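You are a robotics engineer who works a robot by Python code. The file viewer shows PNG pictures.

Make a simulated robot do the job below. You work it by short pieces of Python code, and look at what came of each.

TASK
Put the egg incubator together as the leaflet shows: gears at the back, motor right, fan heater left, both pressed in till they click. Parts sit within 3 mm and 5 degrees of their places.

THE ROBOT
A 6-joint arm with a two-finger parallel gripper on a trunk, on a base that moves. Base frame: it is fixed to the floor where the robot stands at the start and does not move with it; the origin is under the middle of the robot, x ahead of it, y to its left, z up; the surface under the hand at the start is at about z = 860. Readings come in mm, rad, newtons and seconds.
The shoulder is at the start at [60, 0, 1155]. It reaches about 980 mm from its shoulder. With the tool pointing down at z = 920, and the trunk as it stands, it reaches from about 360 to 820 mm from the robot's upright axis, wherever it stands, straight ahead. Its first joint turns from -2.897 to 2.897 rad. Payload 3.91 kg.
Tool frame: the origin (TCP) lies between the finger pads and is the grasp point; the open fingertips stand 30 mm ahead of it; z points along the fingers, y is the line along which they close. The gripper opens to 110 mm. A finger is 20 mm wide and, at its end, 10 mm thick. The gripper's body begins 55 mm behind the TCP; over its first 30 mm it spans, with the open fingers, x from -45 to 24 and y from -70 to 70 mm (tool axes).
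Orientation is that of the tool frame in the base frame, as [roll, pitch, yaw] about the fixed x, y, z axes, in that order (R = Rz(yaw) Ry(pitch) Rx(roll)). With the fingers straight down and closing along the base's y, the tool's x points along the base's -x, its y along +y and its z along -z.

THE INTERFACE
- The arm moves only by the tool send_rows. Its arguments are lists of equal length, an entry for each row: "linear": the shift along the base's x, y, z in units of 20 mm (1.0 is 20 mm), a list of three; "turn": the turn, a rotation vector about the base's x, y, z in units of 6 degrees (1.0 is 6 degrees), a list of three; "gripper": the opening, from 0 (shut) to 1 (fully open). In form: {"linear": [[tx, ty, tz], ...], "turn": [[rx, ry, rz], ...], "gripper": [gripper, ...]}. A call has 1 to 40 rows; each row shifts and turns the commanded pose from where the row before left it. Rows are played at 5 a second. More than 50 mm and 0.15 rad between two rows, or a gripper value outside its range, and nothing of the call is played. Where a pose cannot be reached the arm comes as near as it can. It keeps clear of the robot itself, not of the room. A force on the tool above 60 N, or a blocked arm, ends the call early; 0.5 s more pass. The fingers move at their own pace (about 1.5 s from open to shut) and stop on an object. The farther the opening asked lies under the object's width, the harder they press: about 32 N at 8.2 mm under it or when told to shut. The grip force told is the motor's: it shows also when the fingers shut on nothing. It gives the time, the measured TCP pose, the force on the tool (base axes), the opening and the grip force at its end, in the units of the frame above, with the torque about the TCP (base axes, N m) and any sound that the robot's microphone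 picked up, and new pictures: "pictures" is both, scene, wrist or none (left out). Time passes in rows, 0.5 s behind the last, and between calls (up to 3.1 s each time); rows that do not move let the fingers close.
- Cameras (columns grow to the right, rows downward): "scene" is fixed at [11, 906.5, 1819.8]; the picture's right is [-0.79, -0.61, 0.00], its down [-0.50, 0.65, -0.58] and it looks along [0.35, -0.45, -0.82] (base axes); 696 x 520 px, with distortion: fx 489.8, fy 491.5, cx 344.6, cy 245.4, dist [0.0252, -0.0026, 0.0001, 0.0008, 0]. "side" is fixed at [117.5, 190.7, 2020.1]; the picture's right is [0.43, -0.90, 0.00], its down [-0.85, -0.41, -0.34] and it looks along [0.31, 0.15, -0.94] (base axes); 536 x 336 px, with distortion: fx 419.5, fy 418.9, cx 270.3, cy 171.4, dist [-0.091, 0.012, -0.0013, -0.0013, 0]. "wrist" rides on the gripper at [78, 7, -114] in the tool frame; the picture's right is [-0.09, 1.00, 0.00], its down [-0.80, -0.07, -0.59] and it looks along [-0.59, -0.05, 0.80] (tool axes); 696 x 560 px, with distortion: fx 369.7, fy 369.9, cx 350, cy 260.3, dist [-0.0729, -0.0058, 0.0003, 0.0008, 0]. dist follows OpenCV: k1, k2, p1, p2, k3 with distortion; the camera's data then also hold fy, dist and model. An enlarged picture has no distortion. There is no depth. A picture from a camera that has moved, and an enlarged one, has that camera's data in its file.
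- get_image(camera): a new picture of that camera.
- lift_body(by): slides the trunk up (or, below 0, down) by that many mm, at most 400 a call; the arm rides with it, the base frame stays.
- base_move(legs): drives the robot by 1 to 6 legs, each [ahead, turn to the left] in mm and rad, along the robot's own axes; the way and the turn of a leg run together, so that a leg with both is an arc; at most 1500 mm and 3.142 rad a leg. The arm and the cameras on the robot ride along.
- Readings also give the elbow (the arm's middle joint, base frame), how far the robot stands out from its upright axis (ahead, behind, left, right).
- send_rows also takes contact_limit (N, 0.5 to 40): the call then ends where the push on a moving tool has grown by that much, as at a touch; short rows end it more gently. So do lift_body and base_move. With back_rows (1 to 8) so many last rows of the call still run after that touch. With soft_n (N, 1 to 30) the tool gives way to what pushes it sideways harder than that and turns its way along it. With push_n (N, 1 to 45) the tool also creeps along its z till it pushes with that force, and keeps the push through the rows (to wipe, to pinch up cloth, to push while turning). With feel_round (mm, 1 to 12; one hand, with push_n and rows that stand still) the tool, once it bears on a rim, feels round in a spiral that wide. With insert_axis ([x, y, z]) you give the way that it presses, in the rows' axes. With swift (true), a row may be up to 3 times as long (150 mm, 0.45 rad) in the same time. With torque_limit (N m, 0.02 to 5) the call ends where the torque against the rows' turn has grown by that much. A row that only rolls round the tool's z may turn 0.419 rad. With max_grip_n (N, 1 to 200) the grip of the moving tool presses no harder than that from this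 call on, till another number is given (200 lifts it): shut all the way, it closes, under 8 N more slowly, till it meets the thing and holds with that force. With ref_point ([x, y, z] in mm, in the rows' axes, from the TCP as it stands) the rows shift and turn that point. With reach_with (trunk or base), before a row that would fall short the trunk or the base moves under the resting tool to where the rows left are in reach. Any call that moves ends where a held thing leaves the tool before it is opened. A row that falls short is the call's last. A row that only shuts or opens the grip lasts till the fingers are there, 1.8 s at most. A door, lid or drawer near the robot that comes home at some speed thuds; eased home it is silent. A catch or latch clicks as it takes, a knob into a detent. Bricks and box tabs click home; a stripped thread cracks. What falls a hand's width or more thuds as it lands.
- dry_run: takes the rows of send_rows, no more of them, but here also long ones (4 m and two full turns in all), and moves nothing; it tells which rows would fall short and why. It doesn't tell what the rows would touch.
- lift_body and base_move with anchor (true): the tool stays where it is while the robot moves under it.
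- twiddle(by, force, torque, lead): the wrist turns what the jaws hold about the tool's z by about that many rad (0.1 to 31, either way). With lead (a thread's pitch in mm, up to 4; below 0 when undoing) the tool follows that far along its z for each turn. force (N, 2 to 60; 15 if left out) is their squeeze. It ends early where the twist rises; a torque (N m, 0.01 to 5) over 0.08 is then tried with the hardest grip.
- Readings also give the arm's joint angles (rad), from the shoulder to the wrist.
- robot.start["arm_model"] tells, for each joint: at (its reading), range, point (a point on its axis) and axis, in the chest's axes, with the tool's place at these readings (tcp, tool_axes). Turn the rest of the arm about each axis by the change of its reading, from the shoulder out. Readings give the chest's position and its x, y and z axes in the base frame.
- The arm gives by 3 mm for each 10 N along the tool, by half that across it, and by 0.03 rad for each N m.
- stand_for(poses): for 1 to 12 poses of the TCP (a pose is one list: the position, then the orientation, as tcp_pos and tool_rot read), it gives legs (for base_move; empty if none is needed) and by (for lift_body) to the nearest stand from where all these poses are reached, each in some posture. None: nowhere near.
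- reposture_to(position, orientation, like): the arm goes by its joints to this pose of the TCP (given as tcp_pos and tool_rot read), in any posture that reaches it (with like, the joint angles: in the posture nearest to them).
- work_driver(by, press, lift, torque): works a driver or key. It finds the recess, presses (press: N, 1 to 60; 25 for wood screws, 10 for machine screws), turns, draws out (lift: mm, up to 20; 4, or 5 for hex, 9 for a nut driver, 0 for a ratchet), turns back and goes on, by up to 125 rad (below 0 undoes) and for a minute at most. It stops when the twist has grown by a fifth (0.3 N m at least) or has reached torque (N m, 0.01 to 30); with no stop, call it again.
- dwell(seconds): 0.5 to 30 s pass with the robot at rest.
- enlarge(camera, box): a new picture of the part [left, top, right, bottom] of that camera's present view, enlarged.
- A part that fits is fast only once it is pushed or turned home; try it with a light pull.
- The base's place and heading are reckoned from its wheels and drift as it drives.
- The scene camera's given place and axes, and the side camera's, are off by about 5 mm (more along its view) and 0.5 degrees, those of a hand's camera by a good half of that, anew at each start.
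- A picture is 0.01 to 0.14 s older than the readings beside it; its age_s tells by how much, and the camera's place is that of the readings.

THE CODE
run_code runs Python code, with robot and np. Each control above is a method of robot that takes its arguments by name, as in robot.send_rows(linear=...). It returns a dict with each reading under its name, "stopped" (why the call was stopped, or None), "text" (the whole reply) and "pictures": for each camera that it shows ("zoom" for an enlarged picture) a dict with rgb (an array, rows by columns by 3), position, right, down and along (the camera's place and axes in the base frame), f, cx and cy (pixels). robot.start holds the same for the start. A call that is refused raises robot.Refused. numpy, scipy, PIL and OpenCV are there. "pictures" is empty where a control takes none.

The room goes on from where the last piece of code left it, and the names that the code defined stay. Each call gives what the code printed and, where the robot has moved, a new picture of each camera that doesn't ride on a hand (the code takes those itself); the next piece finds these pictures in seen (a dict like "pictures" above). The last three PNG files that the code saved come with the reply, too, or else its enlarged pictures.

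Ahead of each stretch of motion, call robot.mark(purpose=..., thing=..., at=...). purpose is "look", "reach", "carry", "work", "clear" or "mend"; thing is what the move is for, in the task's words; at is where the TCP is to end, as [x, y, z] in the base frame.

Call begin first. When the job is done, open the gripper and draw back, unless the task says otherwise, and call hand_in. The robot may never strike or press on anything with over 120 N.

Request:
begin()

```text
The code runs in /workdir/runs/start0.
t: 0.0
tcp_pos: [427.3, 46.1, 1149.5]
tool_rot: [-3.142, 0.0, 3.141]
wrist_force: [0.0, 0.6, -1.1]
ft_torque: [0.03, -0.01, 0.01]
gripper_width: 109.8
finger_force: 0.1
joint angles: [-0.124, 0.044, 0.0, 2.192, 0.0, 0.906, 0.124]
elbow: [114.6, 5.9, 1552.0]
trunk travel left (down, up): [-580.0, 30.0]
robot x, y, heading: [-2.3, 0.2, -0.002]
stands out: [477.0, 260.0, 270.0, 263.0]
chest position: [0.7, 0.5, 1154.5]
chest axes: [[1.0, 0.0, -0.0001], [0.0, 1.0, 0.0], [0.0001, 0.0, 1.0]]
at 0 s; pictures: scene, side
```

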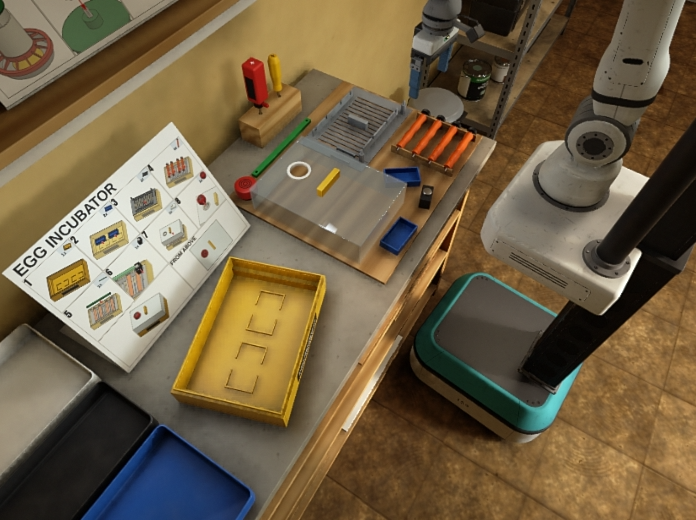

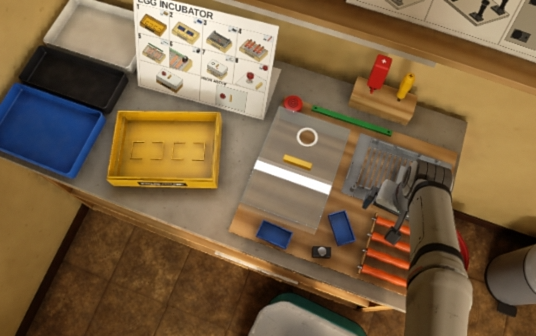

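```python
from PIL import Image
import json
def save(p,name):
    Image.fromarray(p['rgb']).save(name)
print(robot.start.keys())
print(robot.start['arm_model'])
r=robot.enlarge(camera='scene',box=[0,115,260,380]); save(r['pictures']['zoom'],'a.png')
print(r['text']); print({k:v for k,v in r['pictures']['zoom'].items() if k!='rgb'}, r['pictures']['zoom']['rgb'].shape)
r=robot.enlarge(camera='side',box=[130,0,290,125]); save(r['pictures']['zoom'],'b.png')
r=robot.get_image(camera='wrist'); save(r['pictures']['wrist'],'c.png')
print({k:v for k,v in r['pictures']['wrist'].items() if k!='rgb'})
```

```text
dict_keys(['stopped', 'text', 't', 'tcp_pos', 'tool_rot', 'wrist_force', 'ft_torque', 'gripper_width', 'finger_force', 'joint angles', 'elbow', 'trunk travel left (down, up)', 'robot x, y, heading', 'stands out', 'chest position', 'chest axes', 'pictures', 'arm_model'])
{'at': [-0.12392, 0.04328, 0.0, 2.19161, 0.0, 0.9067, 0.12392], 'range': [[-2.86234, 2.86234], [-1.46608, 2.05949], [0.0, 0.0], [0.03491, 2.56563], [-2.86234, 2.86234], [-2.00713, 2.00713], [-3.00197, 3.00197]], 'point': [[59.9, 0.0, -159.8], [59.9, 0.0, 0.2], [65.1, 0.6, 120.0], [114.6, 6.8, 398.1], [230.2, 21.2, 354.9], [426.8, 45.7, 199.9], [426.8, 45.7, 129.9]], 'axis': [[0.0001, 0.0, -1.0], [-0.1236, 0.9923, 0.0], [0.0, 0.0, 0.0], [-0.1236, 0.9923, 0.0], [0.7815, 0.0974, -0.6163], [-0.1237, 0.9923, 0.0], [0.0001, 0.0, -1.0]], 'slides': [False, False, False, False, False, False, False], 'tcp': [426.9, 45.7, -5.1], 'tool_axes': [[-1.0, 0.0, -0.0001], [0.0, 1.0, 0.0], [0.0001, 0.0, -1.0]]}
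1.96 times; it has an f, cx and cy of its own
{'position': array([  11. ,  906.5, 1819.8]), 'right': array([-0.7891, -0.6143,  0.    ]), 'down': array([-0.5022,  0.6451, -0.5759]), 'along': array([ 0.3537, -0.4544, -0.8175]), 'f': 961.5, 'cx': 719.0, 'cy': 254.4, 'age_s': 0.027} (517, 696, 3)
{'position': array([ 349.5,   52.4, 1263.6]), 'right': array([ 8.800e-02,  9.961e-01, -4.000e-04]), 'down': array([ 0.8008, -0.0705,  0.5948]), 'along': array([ 0.5925, -0.0527, -0.8039]), 'f': 369.7, 'cx': 350.0, 'cy': 260.3, 'fy': 369.9, 'dist': array([-0.0729, -0.0058,  0.0003,  0.0008,  0.    ]), 'model': 'radial', 'age_s': 0.033}
at 0 s; pictures: a.png, b.png, c.png
```

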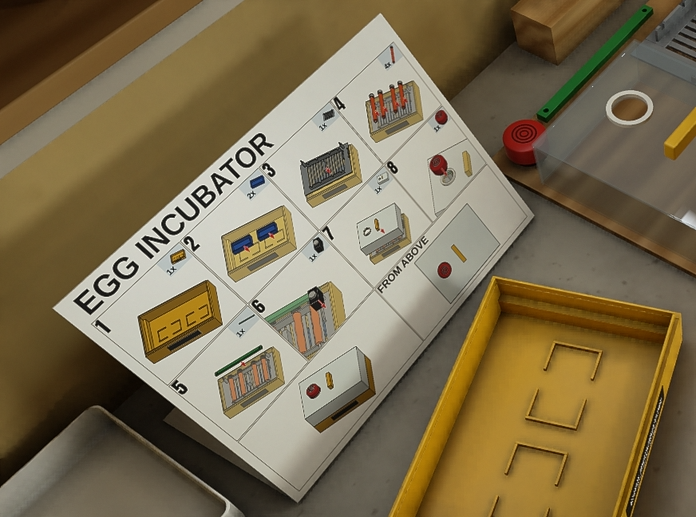

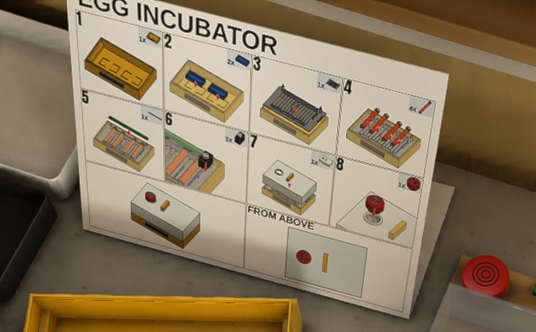

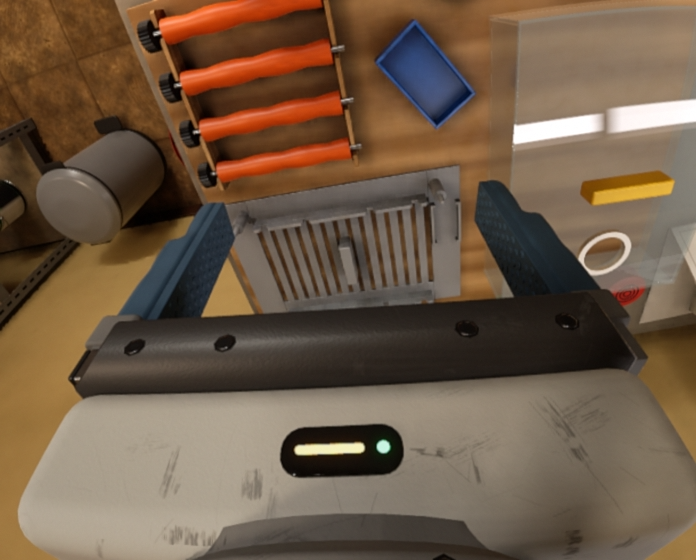

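```python
import cv2
def zoom(cam,box,name=None,scale=1):
    r=robot.enlarge(camera=cam,box=list(box)); p=r['pictures']['zoom']
    if name:
        im=Image.fromarray(p['rgb'])
        if scale!=1: im=im.resize((int(im.width*scale),int(im.height*scale)),Image.LANCZOS)
        im.save(name)
    return p
zoom('scene',[30,215,146,302],'a.png',1.6)
zoom('scene',[110,135,226,222],'b.png',1.6)
zoom('scene',[70,255,186,342],'c.png',1.6)
```

```text
at 0 s; pictures: a.png, b.png, c.png
```

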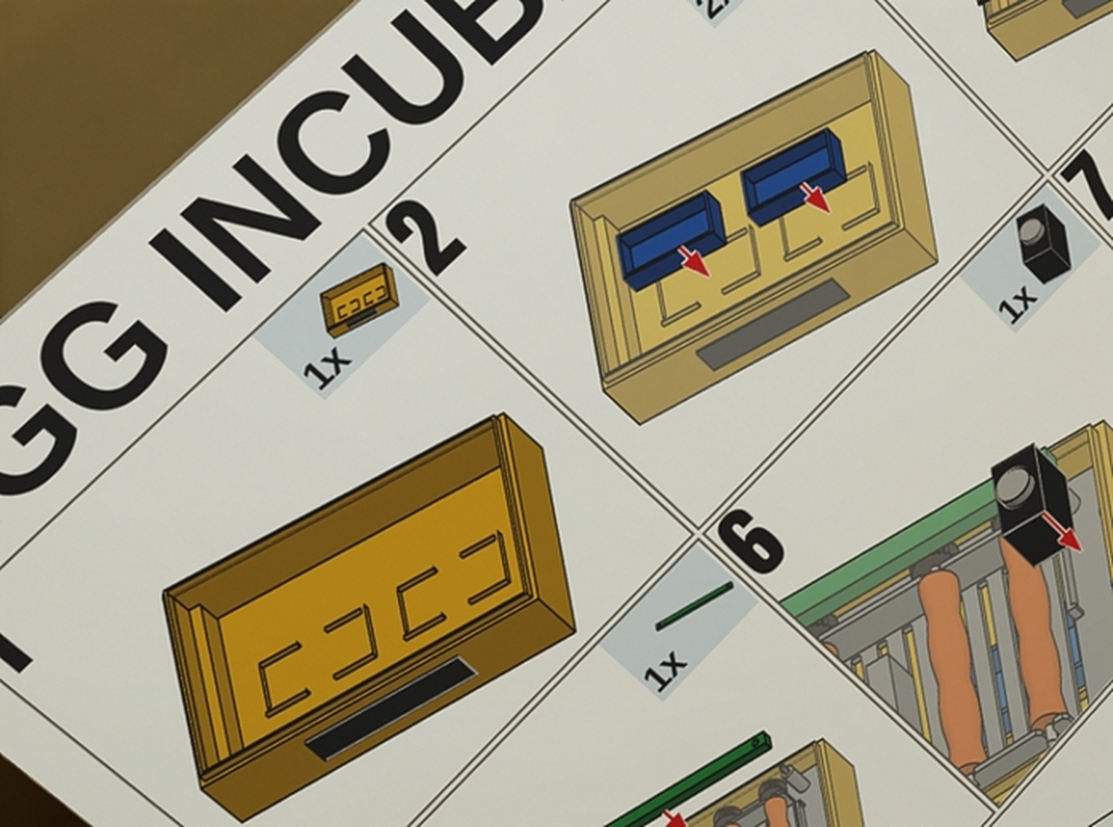

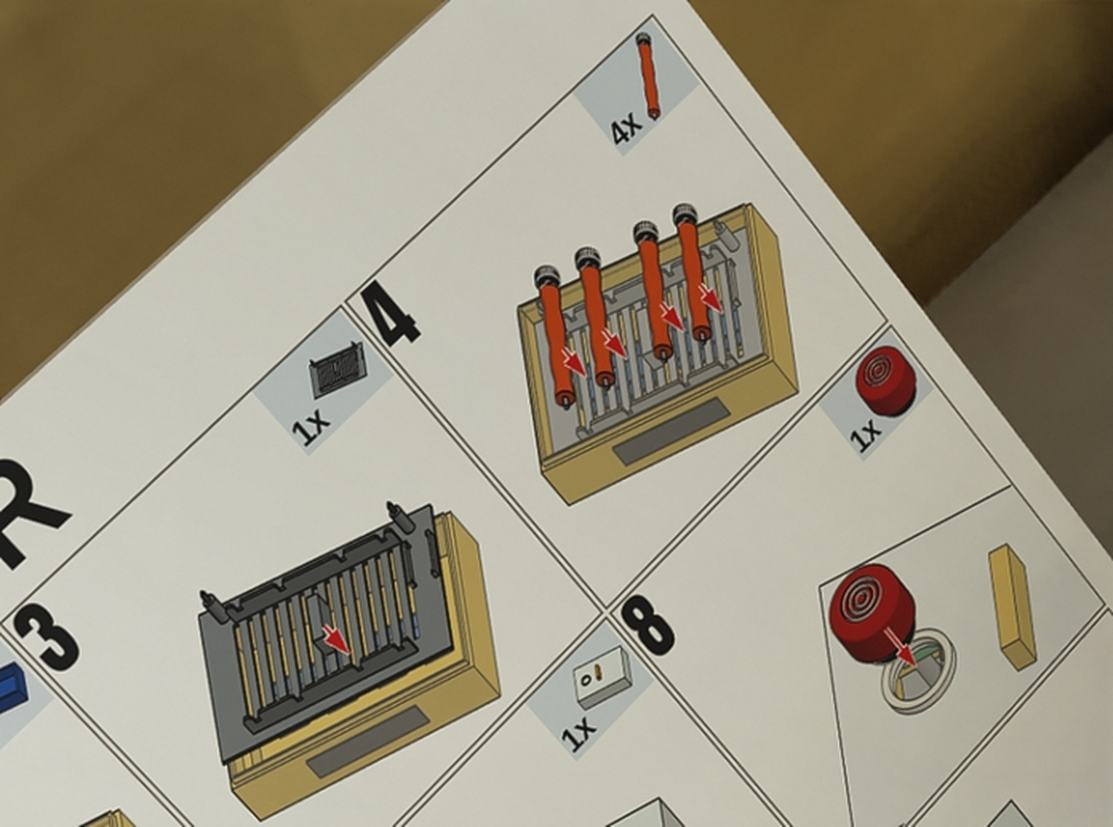

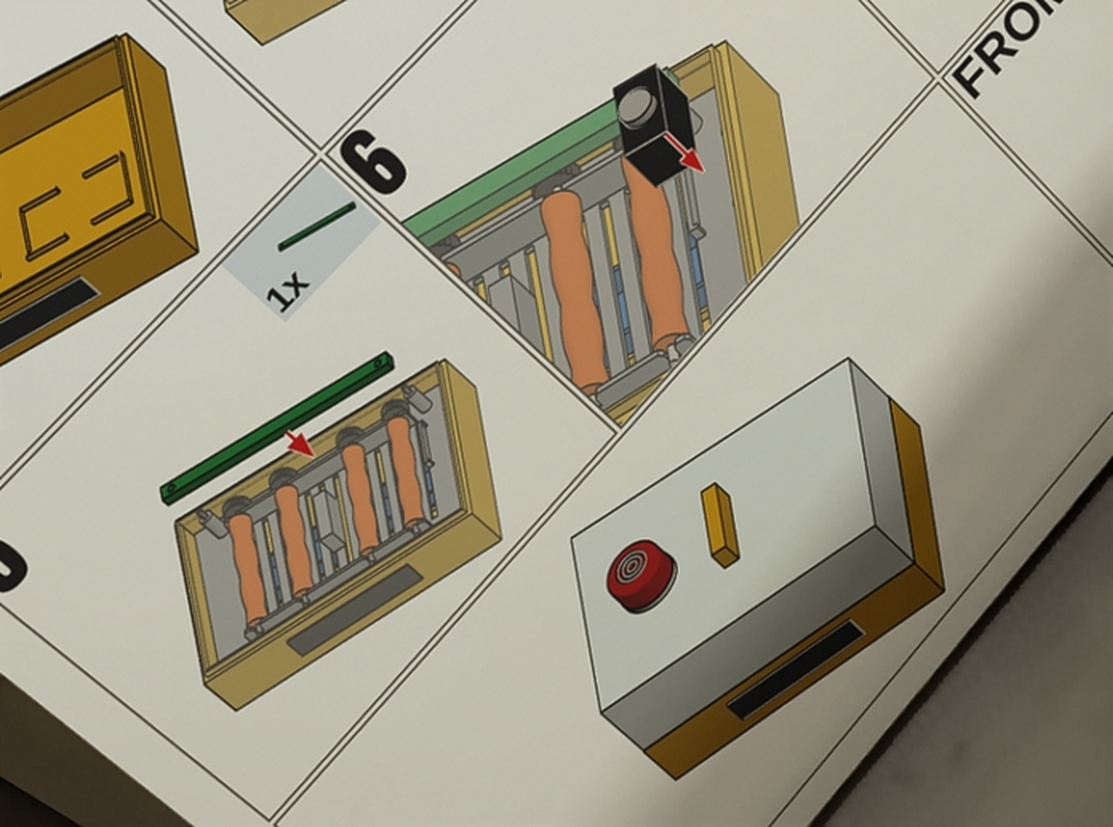

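```python
zoom('scene',[135,195,251,282],'a.png',1.6)
zoom('side',[140,25,229,81],'b.png',2)
zoom('scene',[225,55,505,290],'c.png',1.8)
```

```text
at 0 s; pictures: a.png, b.png, c.png
```

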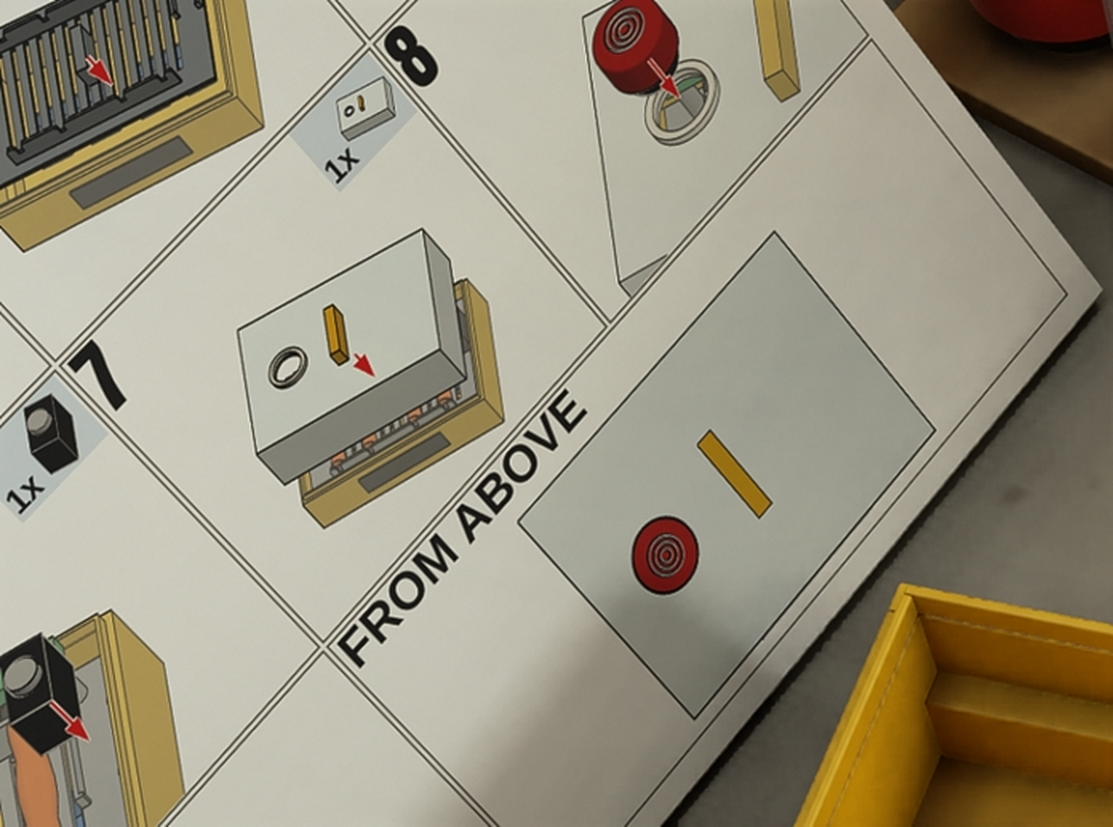

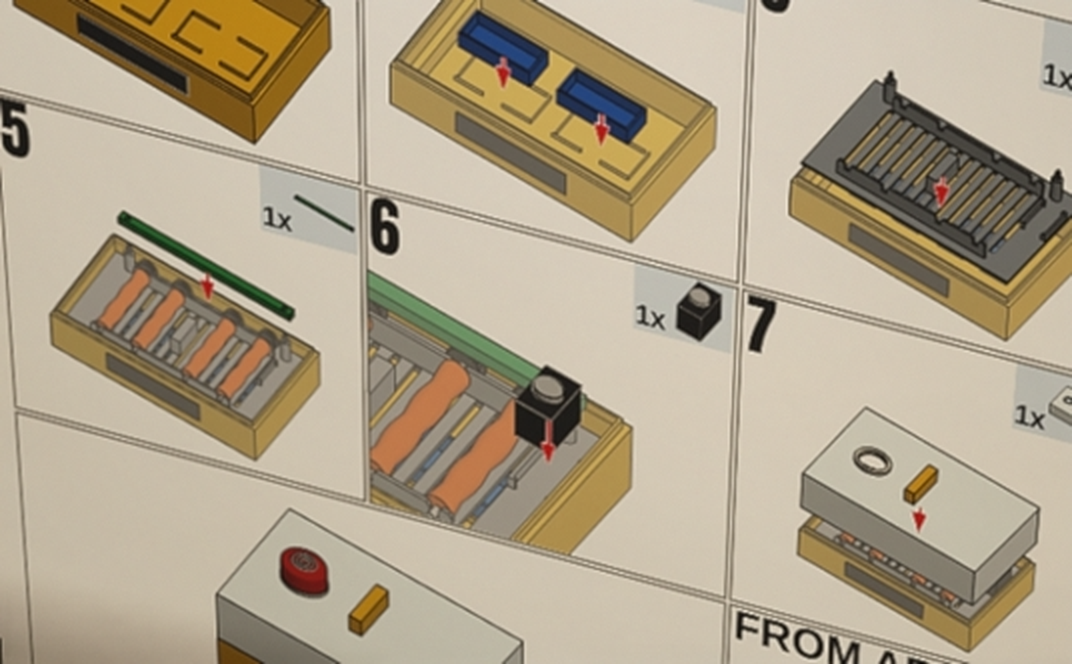

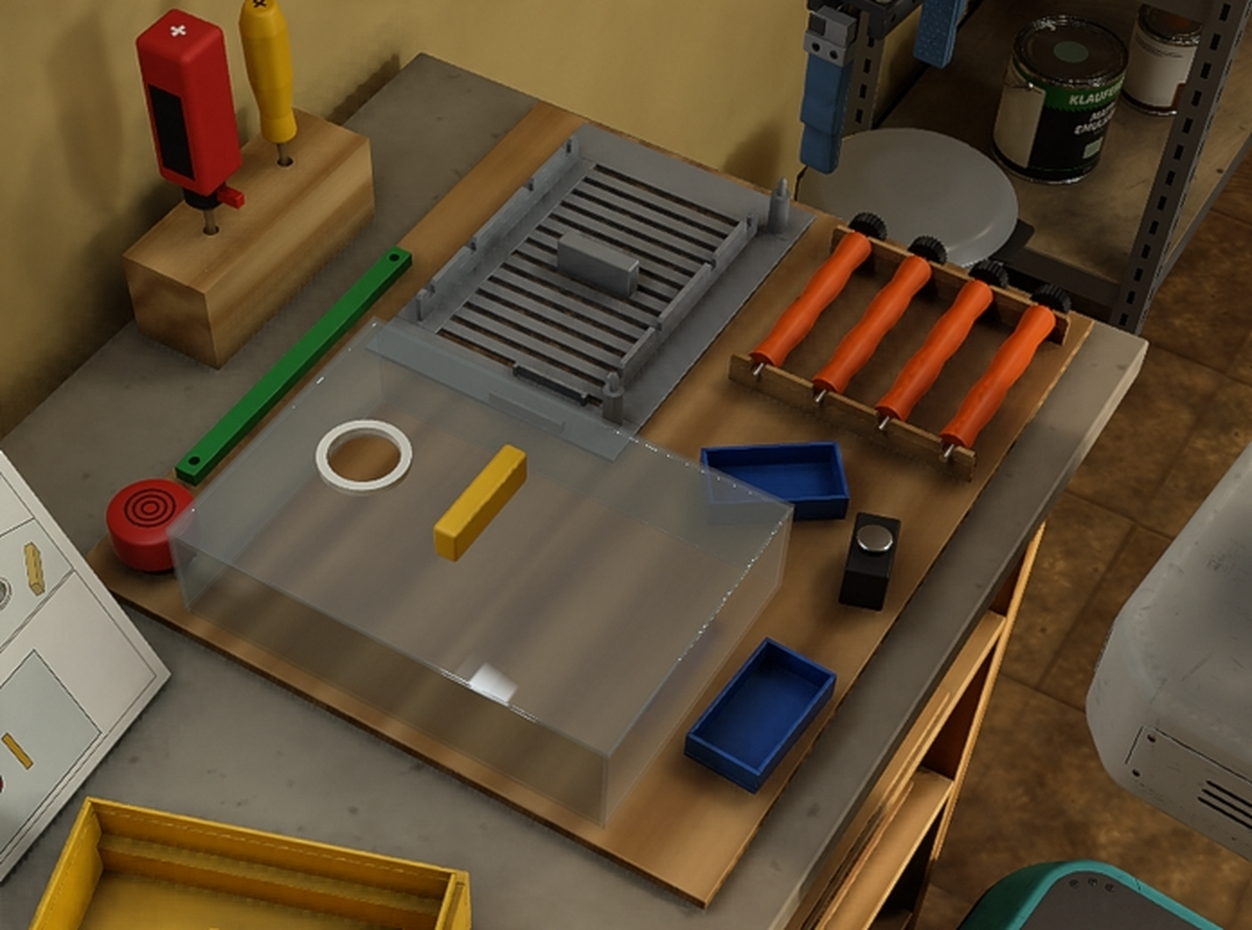

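```python
zoom('scene',[298,80,414,167],'a.png',1.8)
zoom('scene',[378,100,494,187],'b.png',1.8)
zoom('scene',[350,165,466,260],'c.png',1.8)
```

```text
at 0 s; pictures: a.png, b.png, c.png
```

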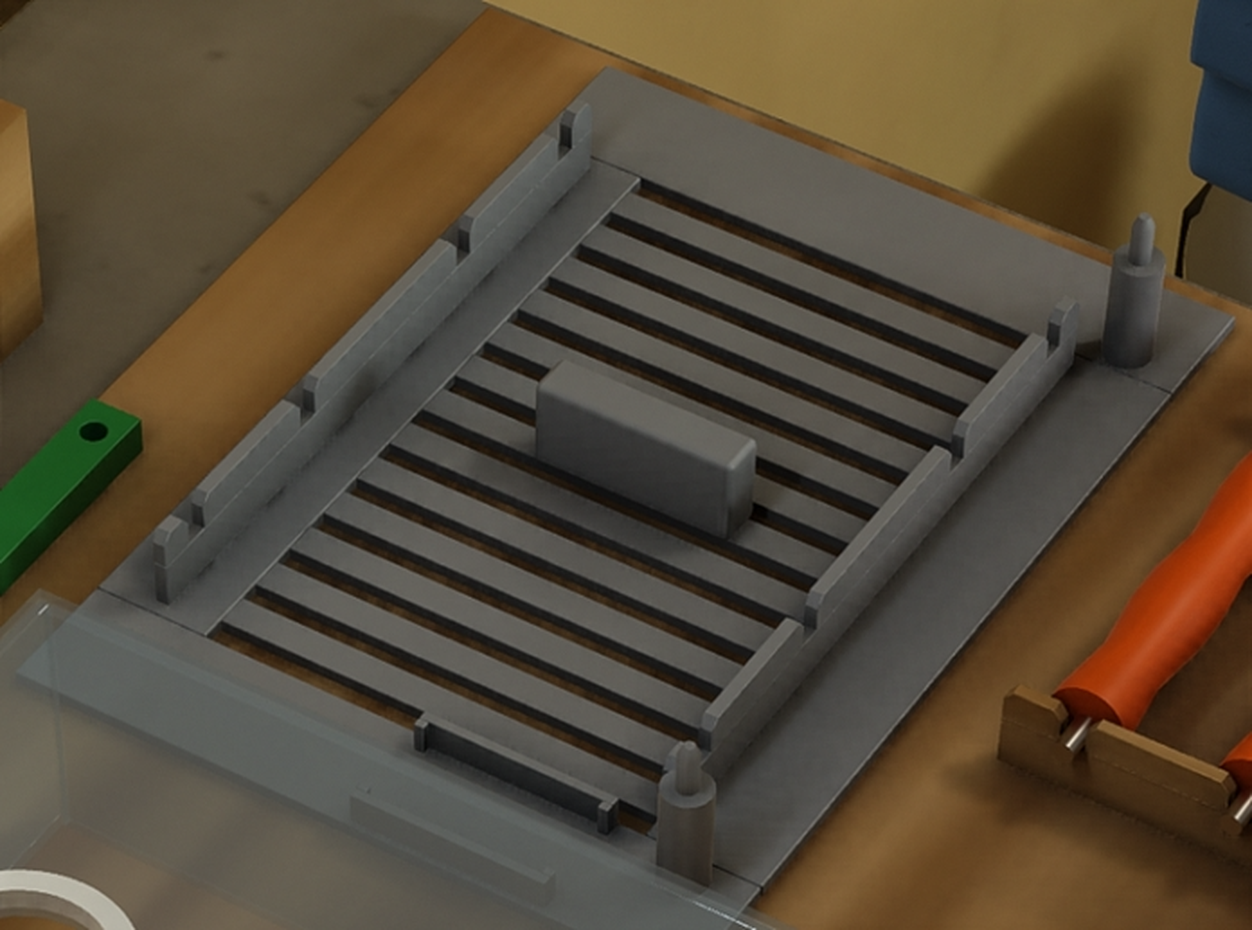

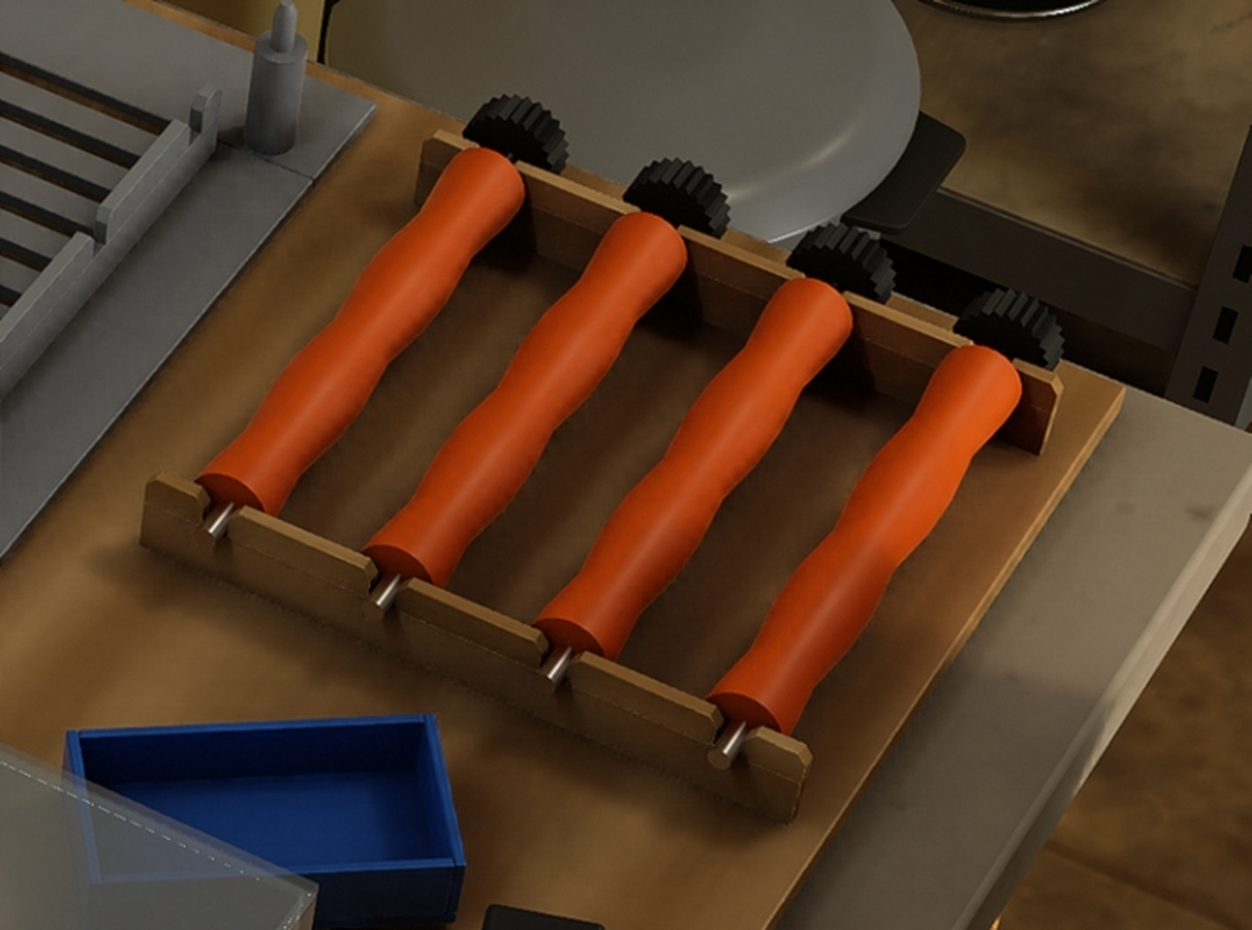

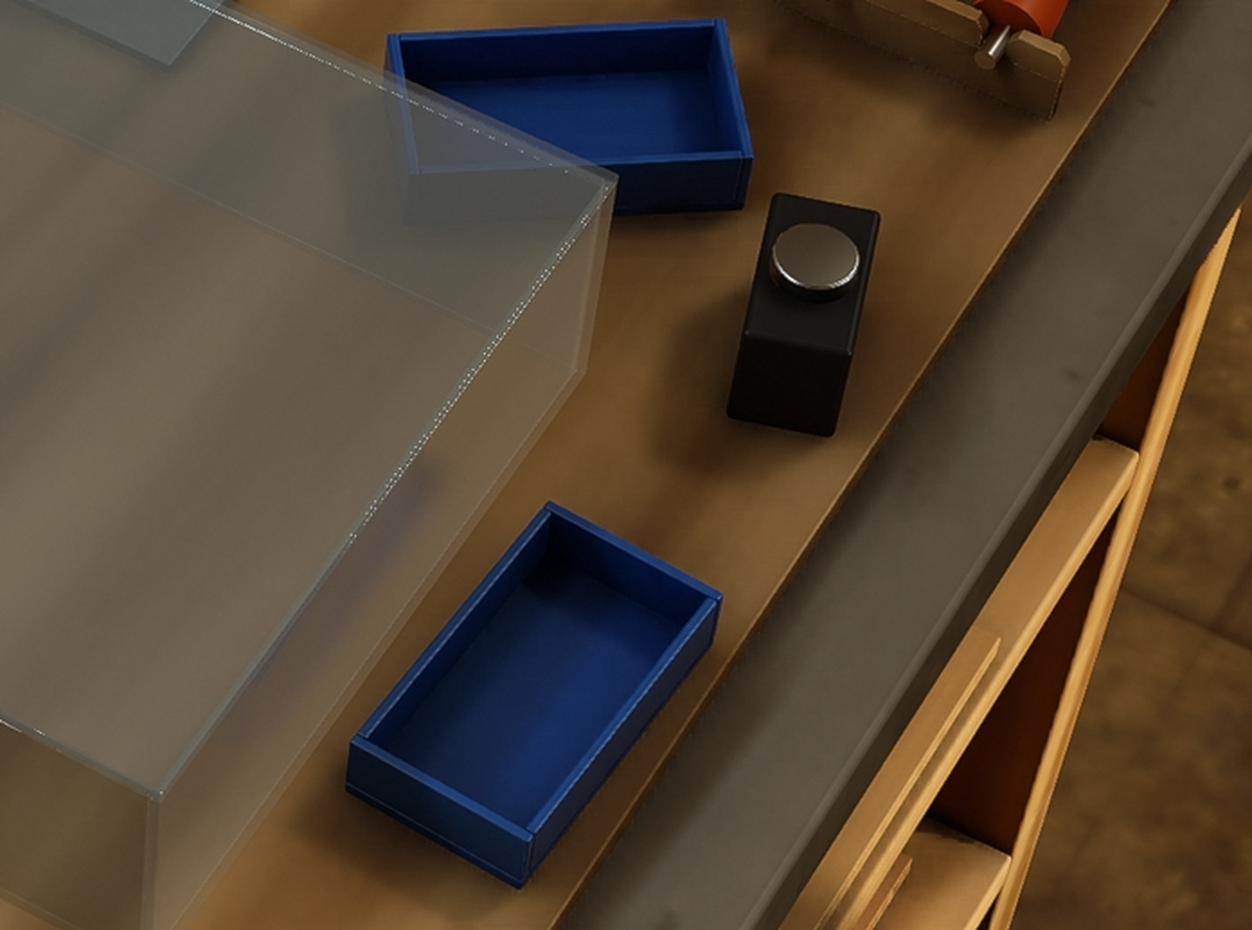

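```python
zoom('scene',[160,245,340,435],'a.png',2)
zoom('side',[95,100,235,195],'b.png',2.4)
zoom('side',[225,80,470,305],'c.png',2.4)
```

```text
at 0 s; pictures: a.png, b.png, c.png
```

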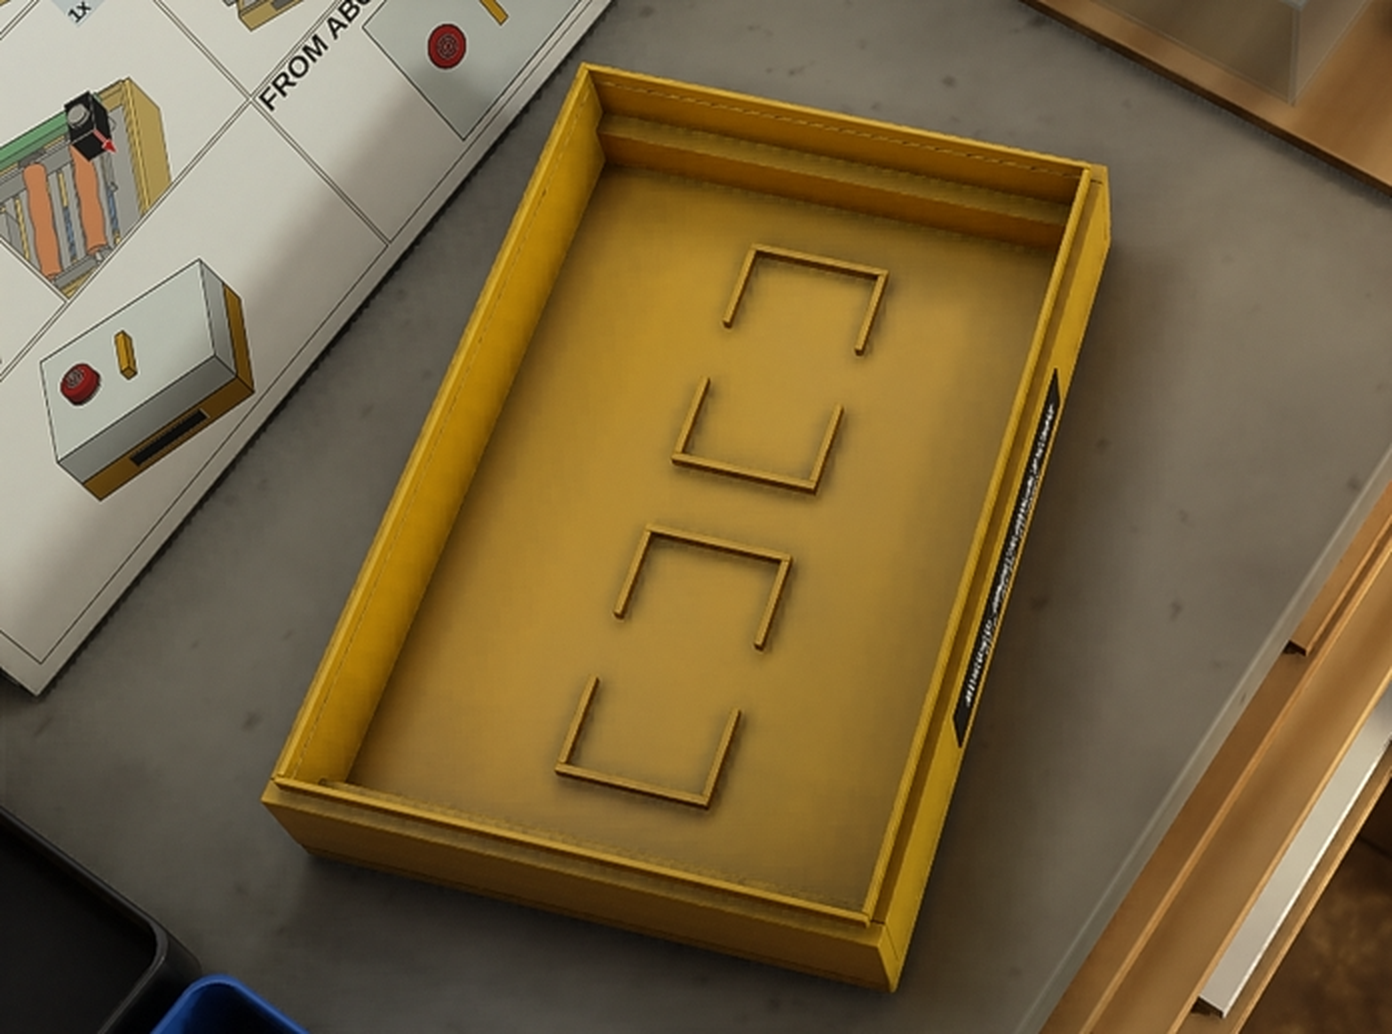

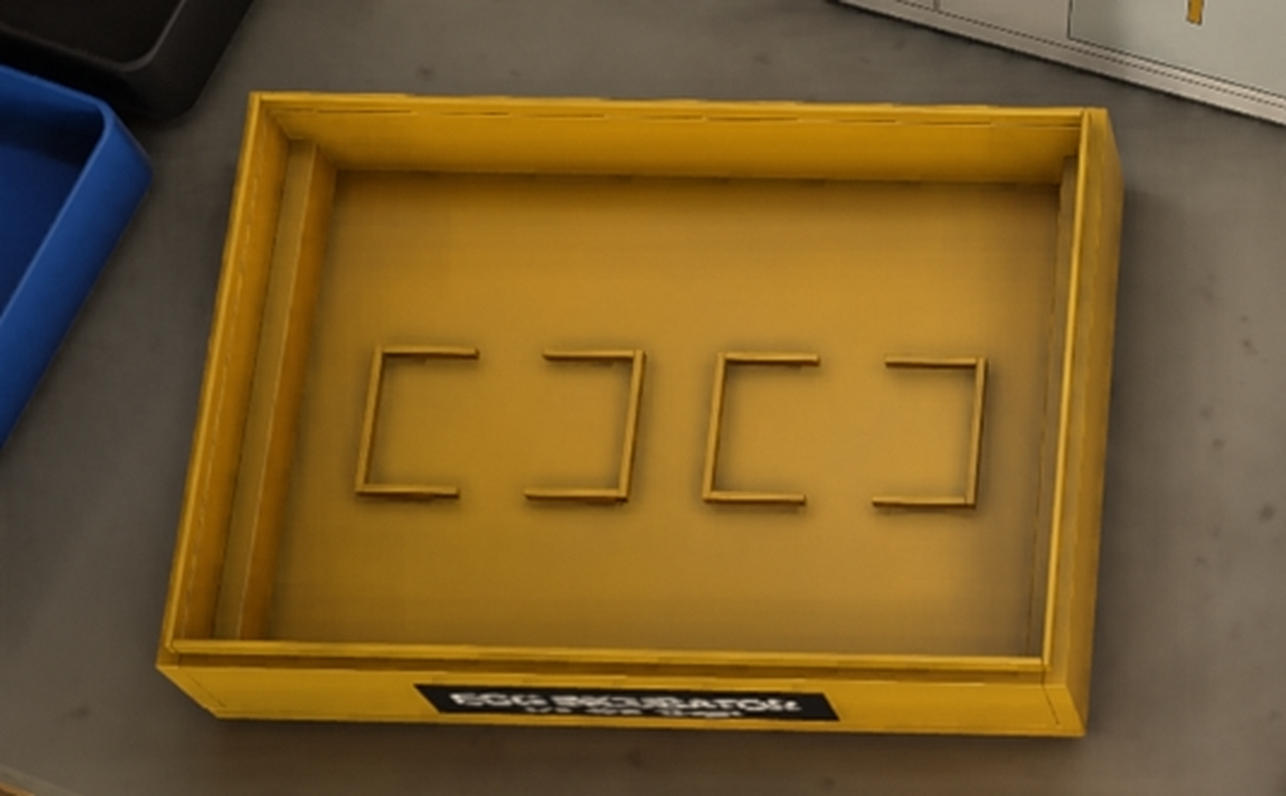

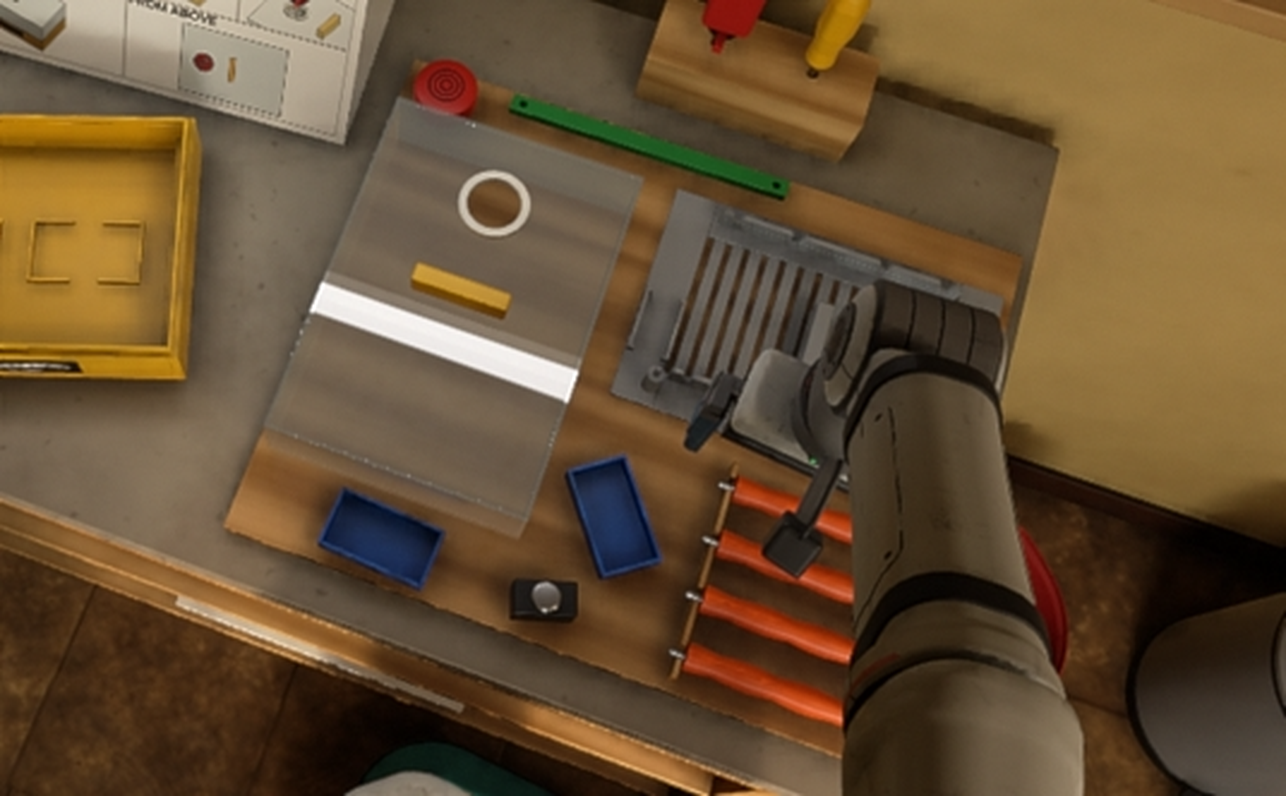

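```python
import time
from scipy.spatial.transform import Rotation as Rot
from scipy.optimize import least_squares
t0=time.time()
p=zoom('scene',[298,80,414,167]); print({k:v for k,v in p.items() if k!='rgb'},p['rgb'].shape,time.time()-t0)
p=zoom('side',[298,80,387,136]); print({k:v for k,v in p.items() if k!='rgb'},p['rgb'].shape,time.time()-t0)
p=zoom('wrist',[298,80,414,173]); print({k:v for k,v in p.items() if k!='rgb'},p['rgb'].shape,time.time()-t0)
for k,p in robot.start['pictures'].items(): print(k,{k:v for k,v in p.items() if k!='rgb'})
print(robot.start['text'])
```

```text
{'position': array([  11. ,  906.5, 1819.8]), 'right': array([-0.7891, -0.6143,  0.    ]), 'down': array([-0.5022,  0.6451, -0.5759]), 'along': array([ 0.3537, -0.4544, -0.8175]), 'f': 2933.1, 'cx': 279.7, 'cy': 984.5, 'age_s': 0.027} (517, 696, 3) 0.8347773551940918
{'position': array([ 117.5,  190.7, 2020.1]), 'right': array([ 0.4345, -0.9007,  0.    ]), 'down': array([-0.8463, -0.4082, -0.3423]), 'along': array([ 0.3083,  0.1487, -0.9396]), 'f': 2440.2, 'cx': -156.1, 'cy': 538.0, 'age_s': 0.043} (332, 536, 3) 1.8944926261901855
{'position': array([ 349.5,   52.4, 1263.6]), 'right': array([ 8.800e-02,  9.961e-01, -4.000e-04]), 'down': array([ 0.8008, -0.0705,  0.5948]), 'along': array([ 0.5925, -0.0527, -0.8039]), 'f': 2154.1, 'cx': 312.5, 'cy': 1072.4, 'age_s': 0.033} (562, 696, 3) 3.4859113693237305
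scene {'position': array([  11. ,  906.5, 1819.8]), 'right': array([-0.7891, -0.6143,  0.    ]), 'down': array([-0.5022,  0.6451, -0.5759]), 'along': array([ 0.3537, -0.4544, -0.8175]), 'f': 489.8, 'cx': 344.6, 'cy': 245.4, 'fy': 491.5, 'dist': array([ 0.0252, -0.0026,  0.0001,  0.0008,  0.    ]), 'model': 'radial', 'age_s': 0.027}
wrist {'position': array([ 349.5,   52.4, 1263.6]), 'right': array([ 8.800e-02,  9.961e-01, -4.000e-04]), 'down': array([ 0.8008, -0.0705,  0.5948]), 'along': array([ 0.5925, -0.0527, -0.8039]), 'f': 369.7, 'cx': 350.0, 'cy': 260.3, 'fy': 369.9, 'dist': array([-0.0729, -0.0058,  0.0003,  0.0008,  0.    ]), 'model': 'radial', 'age_s': 0.033}
side {'position': array([ 117.5,  190.7, 2020.1]), 'right': array([ 0.4345, -0.9007,  0.    ]), 'down': array([-0.8463, -0.4082, -0.3423]), 'along': array([ 0.3083,  0.1487, -0.9396]), 'f': 419.5, 'cx': 270.3, 'cy': 171.4, 'fy': 418.9, 'dist': array([-0.091 ,  0.012 , -0.0013, -0.0013,  0.    ]), 'model': 'radial', 'age_s': 0.043}
t: 0.0
tcp_pos: [427.3, 46.1, 1149.5]
tool_rot: [-3.142, 0.0, 3.141]
wrist_force: [0.0, 0.6, -1.1]
ft_torque: [0.03, -0.01, 0.01]
gripper_width: 109.8
finger_force: 0.1
joint angles: [-0.124, 0.044, 0.0, 2.192, 0.0, 0.906, 0.124]
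elbow: [114.6, 5.9, 1552.0]
trunk travel left (down, up): [-580.0, 30.0]
robot x, y, heading: [-2.3, 0.2, -0.002]
stands out: [477.0, 260.0, 270.0, 263.0]
chest position: [0.7, 0.5, 1154.5]
chest axes: [[1.0, 0.0, -0.0001], [0.0, 1.0, 0.0], [0.0001, 0.0, 1.0]]
at 0 s; pictures: 017_zoom.png, 018_zoom.png, 019_zoom.png
```

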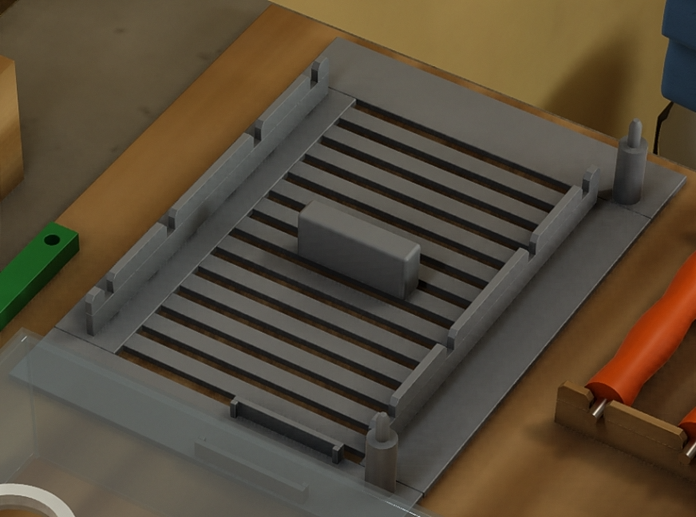

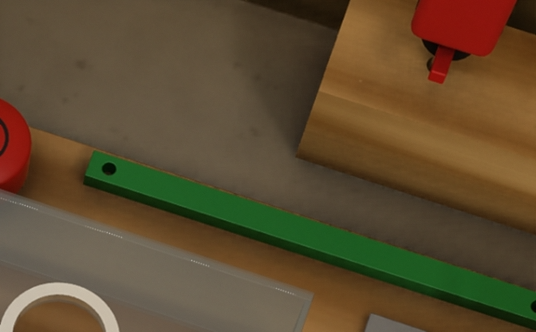

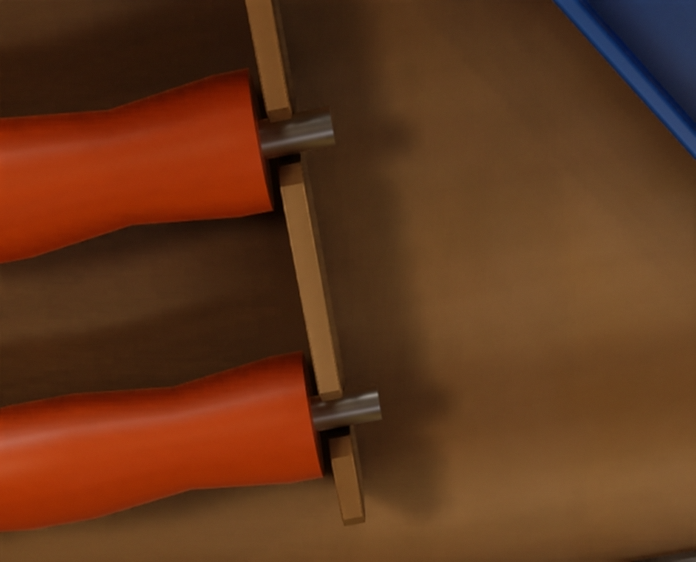

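```python
lib = r'''
import numpy as np, cv2, pickle, time
from PIL import Image
from scipy.spatial.transform import Rotation as Rot
from scipy.optimize import least_squares
SIZE={'scene':(696,520),'side':(536,336),'wrist':(696,560)}
F0={'scene':489.8,'side':419.5,'wrist':369.7}
def orth(R):
    u,s,vt=np.linalg.svd(R); return u@vt
CORR={'scene':np.zeros(6),'side':np.zeros(6),'wrist':np.zeros(6)}  # in the camera's own axes: shift mm, turn rad
class Cam:
    def __init__(s,name,pos,R,f,cx,cy,rgb):
        s.name=name; s.pos0=np.array(pos,float); s.R0=orth(np.array(R,float)); s.f=f; s.cx=cx; s.cy=cy; s.rgb=rgb; s.extra=np.zeros(6)
    def pose(s,c=None):
        if c is None: c=CORR[s.name]+s.extra
        return s.pos0+s.R0.T@c[:3], Rot.from_rotvec(c[3:]).as_matrix().T@s.R0
    def proj(s,P,c=None):
        pos,R=s.pose(c); q=(np.asarray(P,float)-pos)@R.T
        return np.stack([s.f*q[...,0]/q[...,2]+s.cx,s.f*q[...,1]/q[...,2]+s.cy],-1)
    def ray(s,uv,c=None):
        pos,R=s.pose(c); uv=np.asarray(uv,float)
        d=np.stack([(uv[...,0]-s.cx)/s.f,(uv[...,1]-s.cy)/s.f,np.ones(uv.shape[:-1])],-1)@R
        return pos,d/np.linalg.norm(d,axis=-1,keepdims=True)
    def onz(s,uv,z):
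        pos,d=s.ray(uv); return pos+d*((z-pos[2])/d[...,2:3])
def tri(*obs):
    A=np.zeros((3,3));b=np.zeros(3);L=[]
    for c,uv in obs:
        o,d=c.ray(uv);M=np.eye(3)-np.outer(d,d);A+=M;b+=M@o;L.append((M,o))
    P=np.linalg.solve(A,b); return P,[round(float(np.linalg.norm(M@(P-o))),2) for M,o in L]
def mosaic(robot,cam,box,mag=6):
    W,H=SIZE[cam]; tw,th=W/mag,H/mag
    l,t,r,b=box; l=max(l,0);t=max(t,0);r=min(r,W);b=min(b,H)
    def st(a,b_,w,M):
        n=max(1,int(np.ceil((b_-a-w)/(w*0.88)-1e-6))+1)
        if n==1: return [min(max((a+b_-w)/2,0),M-w)]
        return np.linspace(a,b_-w,n)
    ps=[]
    for y in st(t,b,th,H):
        for x in st(l,r,tw,W):
            ps.append(robot.enlarge(camera=cam,box=[int(round(x)),int(round(y)),int(round(x+tw)),int(round(y+th))])['pictures']['zoom'])
    F=F0[cam]*mag
    ext=np.array([[(0-p['cx'])/p['f'],(0-p['cy'])/p['f'],(p['rgb'].shape[1]-p['cx'])/p['f'],(p['rgb'].shape[0]-p['cy'])/p['f']] for p in ps])*F
    cx=-np.floor(ext[:,0].min());cy=-np.floor(ext[:,1].min());w=int(ext[:,2].max()+cx)+1;h=int(ext[:,3].max()+cy)+1
    acc=np.zeros((h,w,3),np.float32);ws=np.zeros((h,w),np.float32)
    for p in ps:
        k=F/p['f'];ox=cx-k*p['cx'];oy=cy-k*p['cy'];hh,ww=p['rgb'].shape[:2]
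        x0=max(int(ox)-1,0);y0=max(int(oy)-1,0);x1=min(int(ox+k*ww)+2,w);y1=min(int(oy+k*hh)+2,h)
        M=np.array([[k,0,ox-x0],[0,k,oy-y0]])
        wt=np.minimum.outer(np.minimum(np.arange(hh),np.arange(hh)[::-1]),np.minimum(np.arange(ww),np.arange(ww)[::-1])).astype(np.float32)+0.01
        a=cv2.warpAffine(p['rgb'].astype(np.float32),M,(x1-x0,y1-y0),flags=cv2.INTER_CUBIC,borderMode=cv2.BORDER_REPLICATE)
        q=cv2.warpAffine(wt,M,(x1-x0,y1-y0))
        acc[y0:y1,x0:x1]+=a*q[...,None];ws[y0:y1,x0:x1]+=q
    rgb=np.clip(acc/np.maximum(ws,1e-6)[...,None],0,255).astype(np.uint8)
    p=ps[0]
    return Cam(cam,np.mean([q['position'] for q in ps],0),np.mean([[q['right'],q['down'],q['along']] for q in ps],0),F,cx,cy,rgb)
def plain(p,name,mag=1):
    K=np.array([[p['f'],0,p['cx']],[0,p.get('fy',p['f']),p['cy']],[0,0,1]]);h,w=p['rgb'].shape[:2]
    K2=np.array([[p['f']*mag,0,p['cx']*mag],[0,p['f']*mag,p['cy']*mag],[0,0,1]])
    m1,m2=cv2.initUndistortRectifyMap(K,np.array(p['dist']),None,K2,(int(w*mag),int(h*mag)),cv2.CV_32FC1)
    return Cam(name,p['position'],[p['right'],p['down'],p['along']],K2[0,0],K2[0,2],K2[1,2],cv2.remap(p['rgb'],m1,m2,cv2.INTER_CUBIC))
def gam(im,g):
    return im if g==1 else (255*(im/255.)**(1/g)).astype(np.uint8)
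def view(c,name,box=None,size=1200,segs=None,pts=None,g=1,ticks=True):
    h,w=c.rgb.shape[:2]
    l,t,r,b=box if box is not None else (0,0,w,h)
    k=size/max(r-l,b-t)
    src=c.rgb if k>=0.8 else cv2.GaussianBlur(c.rgb,(0,0),0.35/k)
    im=gam(cv2.warpAffine(src,np.array([[k,0,-k*l],[0,k,-k*t]],float),(int((r-l)*k),int((b-t)*k)),flags=cv2.INTER_CUBIC),g).copy()
    T=lambda P:tuple(int(x) for x in np.round((c.proj(P)-[l,t])*k*16))
    for s in (segs if segs is not None else []): cv2.line(im,T(s[0]),T(s[1]),(0,255,255),1,cv2.LINE_AA,4)
    for P in (pts if pts is not None else []): cv2.circle(im,T(P),40,(255,0,255),1,cv2.LINE_AA,4)
    if ticks:
        step=[s for s in (10,20,50,100,200,500,1000) if s*k>=60][0]
        for u in range(int(np.ceil(l/step))*step,int(r),step):
            x=int((u-l)*k);cv2.line(im,(x,0),(x,8),(255,255,255),1);cv2.putText(im,str(u),(x+2,20),0,0.4,(255,255,255),1,cv2.LINE_AA)
        for v in range(int(np.ceil(t/step))*step,int(b),step):
            y=int((v-t)*k);cv2.line(im,(0,y),(8,y),(255,255,255),1);cv2.putText(im,str(v),(10,y+4),0,0.4,(255,255,255),1,cv2.LINE_AA)
    if name: Image.fromarray(im).save(name)
    return im
def around(c,P,rad):
    uv=c.proj(P);pos,R=c.pose();r=rad*c.f/((np.array(P)-pos)@R[2]);return [uv[0]-r,uv[1]-r,uv[0]+r,uv[1]+r]
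def ortho(c,name,ctr,yaw,hw,hh,z,k=4,g=1,segs=None):
    # local frame: X along yaw (picture right), Y to its left (picture up)
    X,Y=np.meshgrid(np.arange(-hw*k,hw*k+1)/k,-np.arange(-hh*k,hh*k+1)/k)
    cs,sn=np.cos(yaw),np.sin(yaw)
    P=np.stack([ctr[0]+cs*X-sn*Y,ctr[1]+sn*X+cs*Y,np.full_like(X,z)],-1)
    uv=c.proj(P).astype(np.float32)
    im=gam(cv2.remap(c.rgb,uv[...,0],uv[...,1],cv2.INTER_CUBIC),g).copy()
    step=[s for s in (2,5,10,20,50,100) if s*k>=40][0]
    for x in range(-int(hw//step)*step,int(hw)+1,step):
        u=int((x+hw)*k);cv2.line(im,(u,0),(u,8),(255,255,255),1);cv2.putText(im,str(x),(u+2,20),0,0.4,(255,255,255),1,cv2.LINE_AA)
    for y in range(-int(hh//step)*step,int(hh)+1,step):
        v=int((hh-y)*k);cv2.line(im,(0,v),(8,v),(255,255,255),1);cv2.putText(im,str(y),(10,v+4),0,0.4,(255,255,255),1,cv2.LINE_AA)
    if name: Image.fromarray(im).save(name)
    return im
'''
open('lib.py','w').write(lib); exec(lib)
np.set_printoptions(precision=3,suppress=True,linewidth=160)
t0=time.time()
S0=mosaic(robot,'scene',[160,50,500,435]); print(time.time()-t0)
D0=mosaic(robot,'side',[95,45,470,310]); print(time.time()-t0)
view(S0,'a.png',size=1400); view(D0,'b.png',size=1400)
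print(S0.rgb.shape,D0.rgb.shape)
```

```text
29.079150915145874
57.281434297561646
(2294, 2041, 3) (1646, 2336, 3)
at 0 s; pictures: a.png, b.png
```

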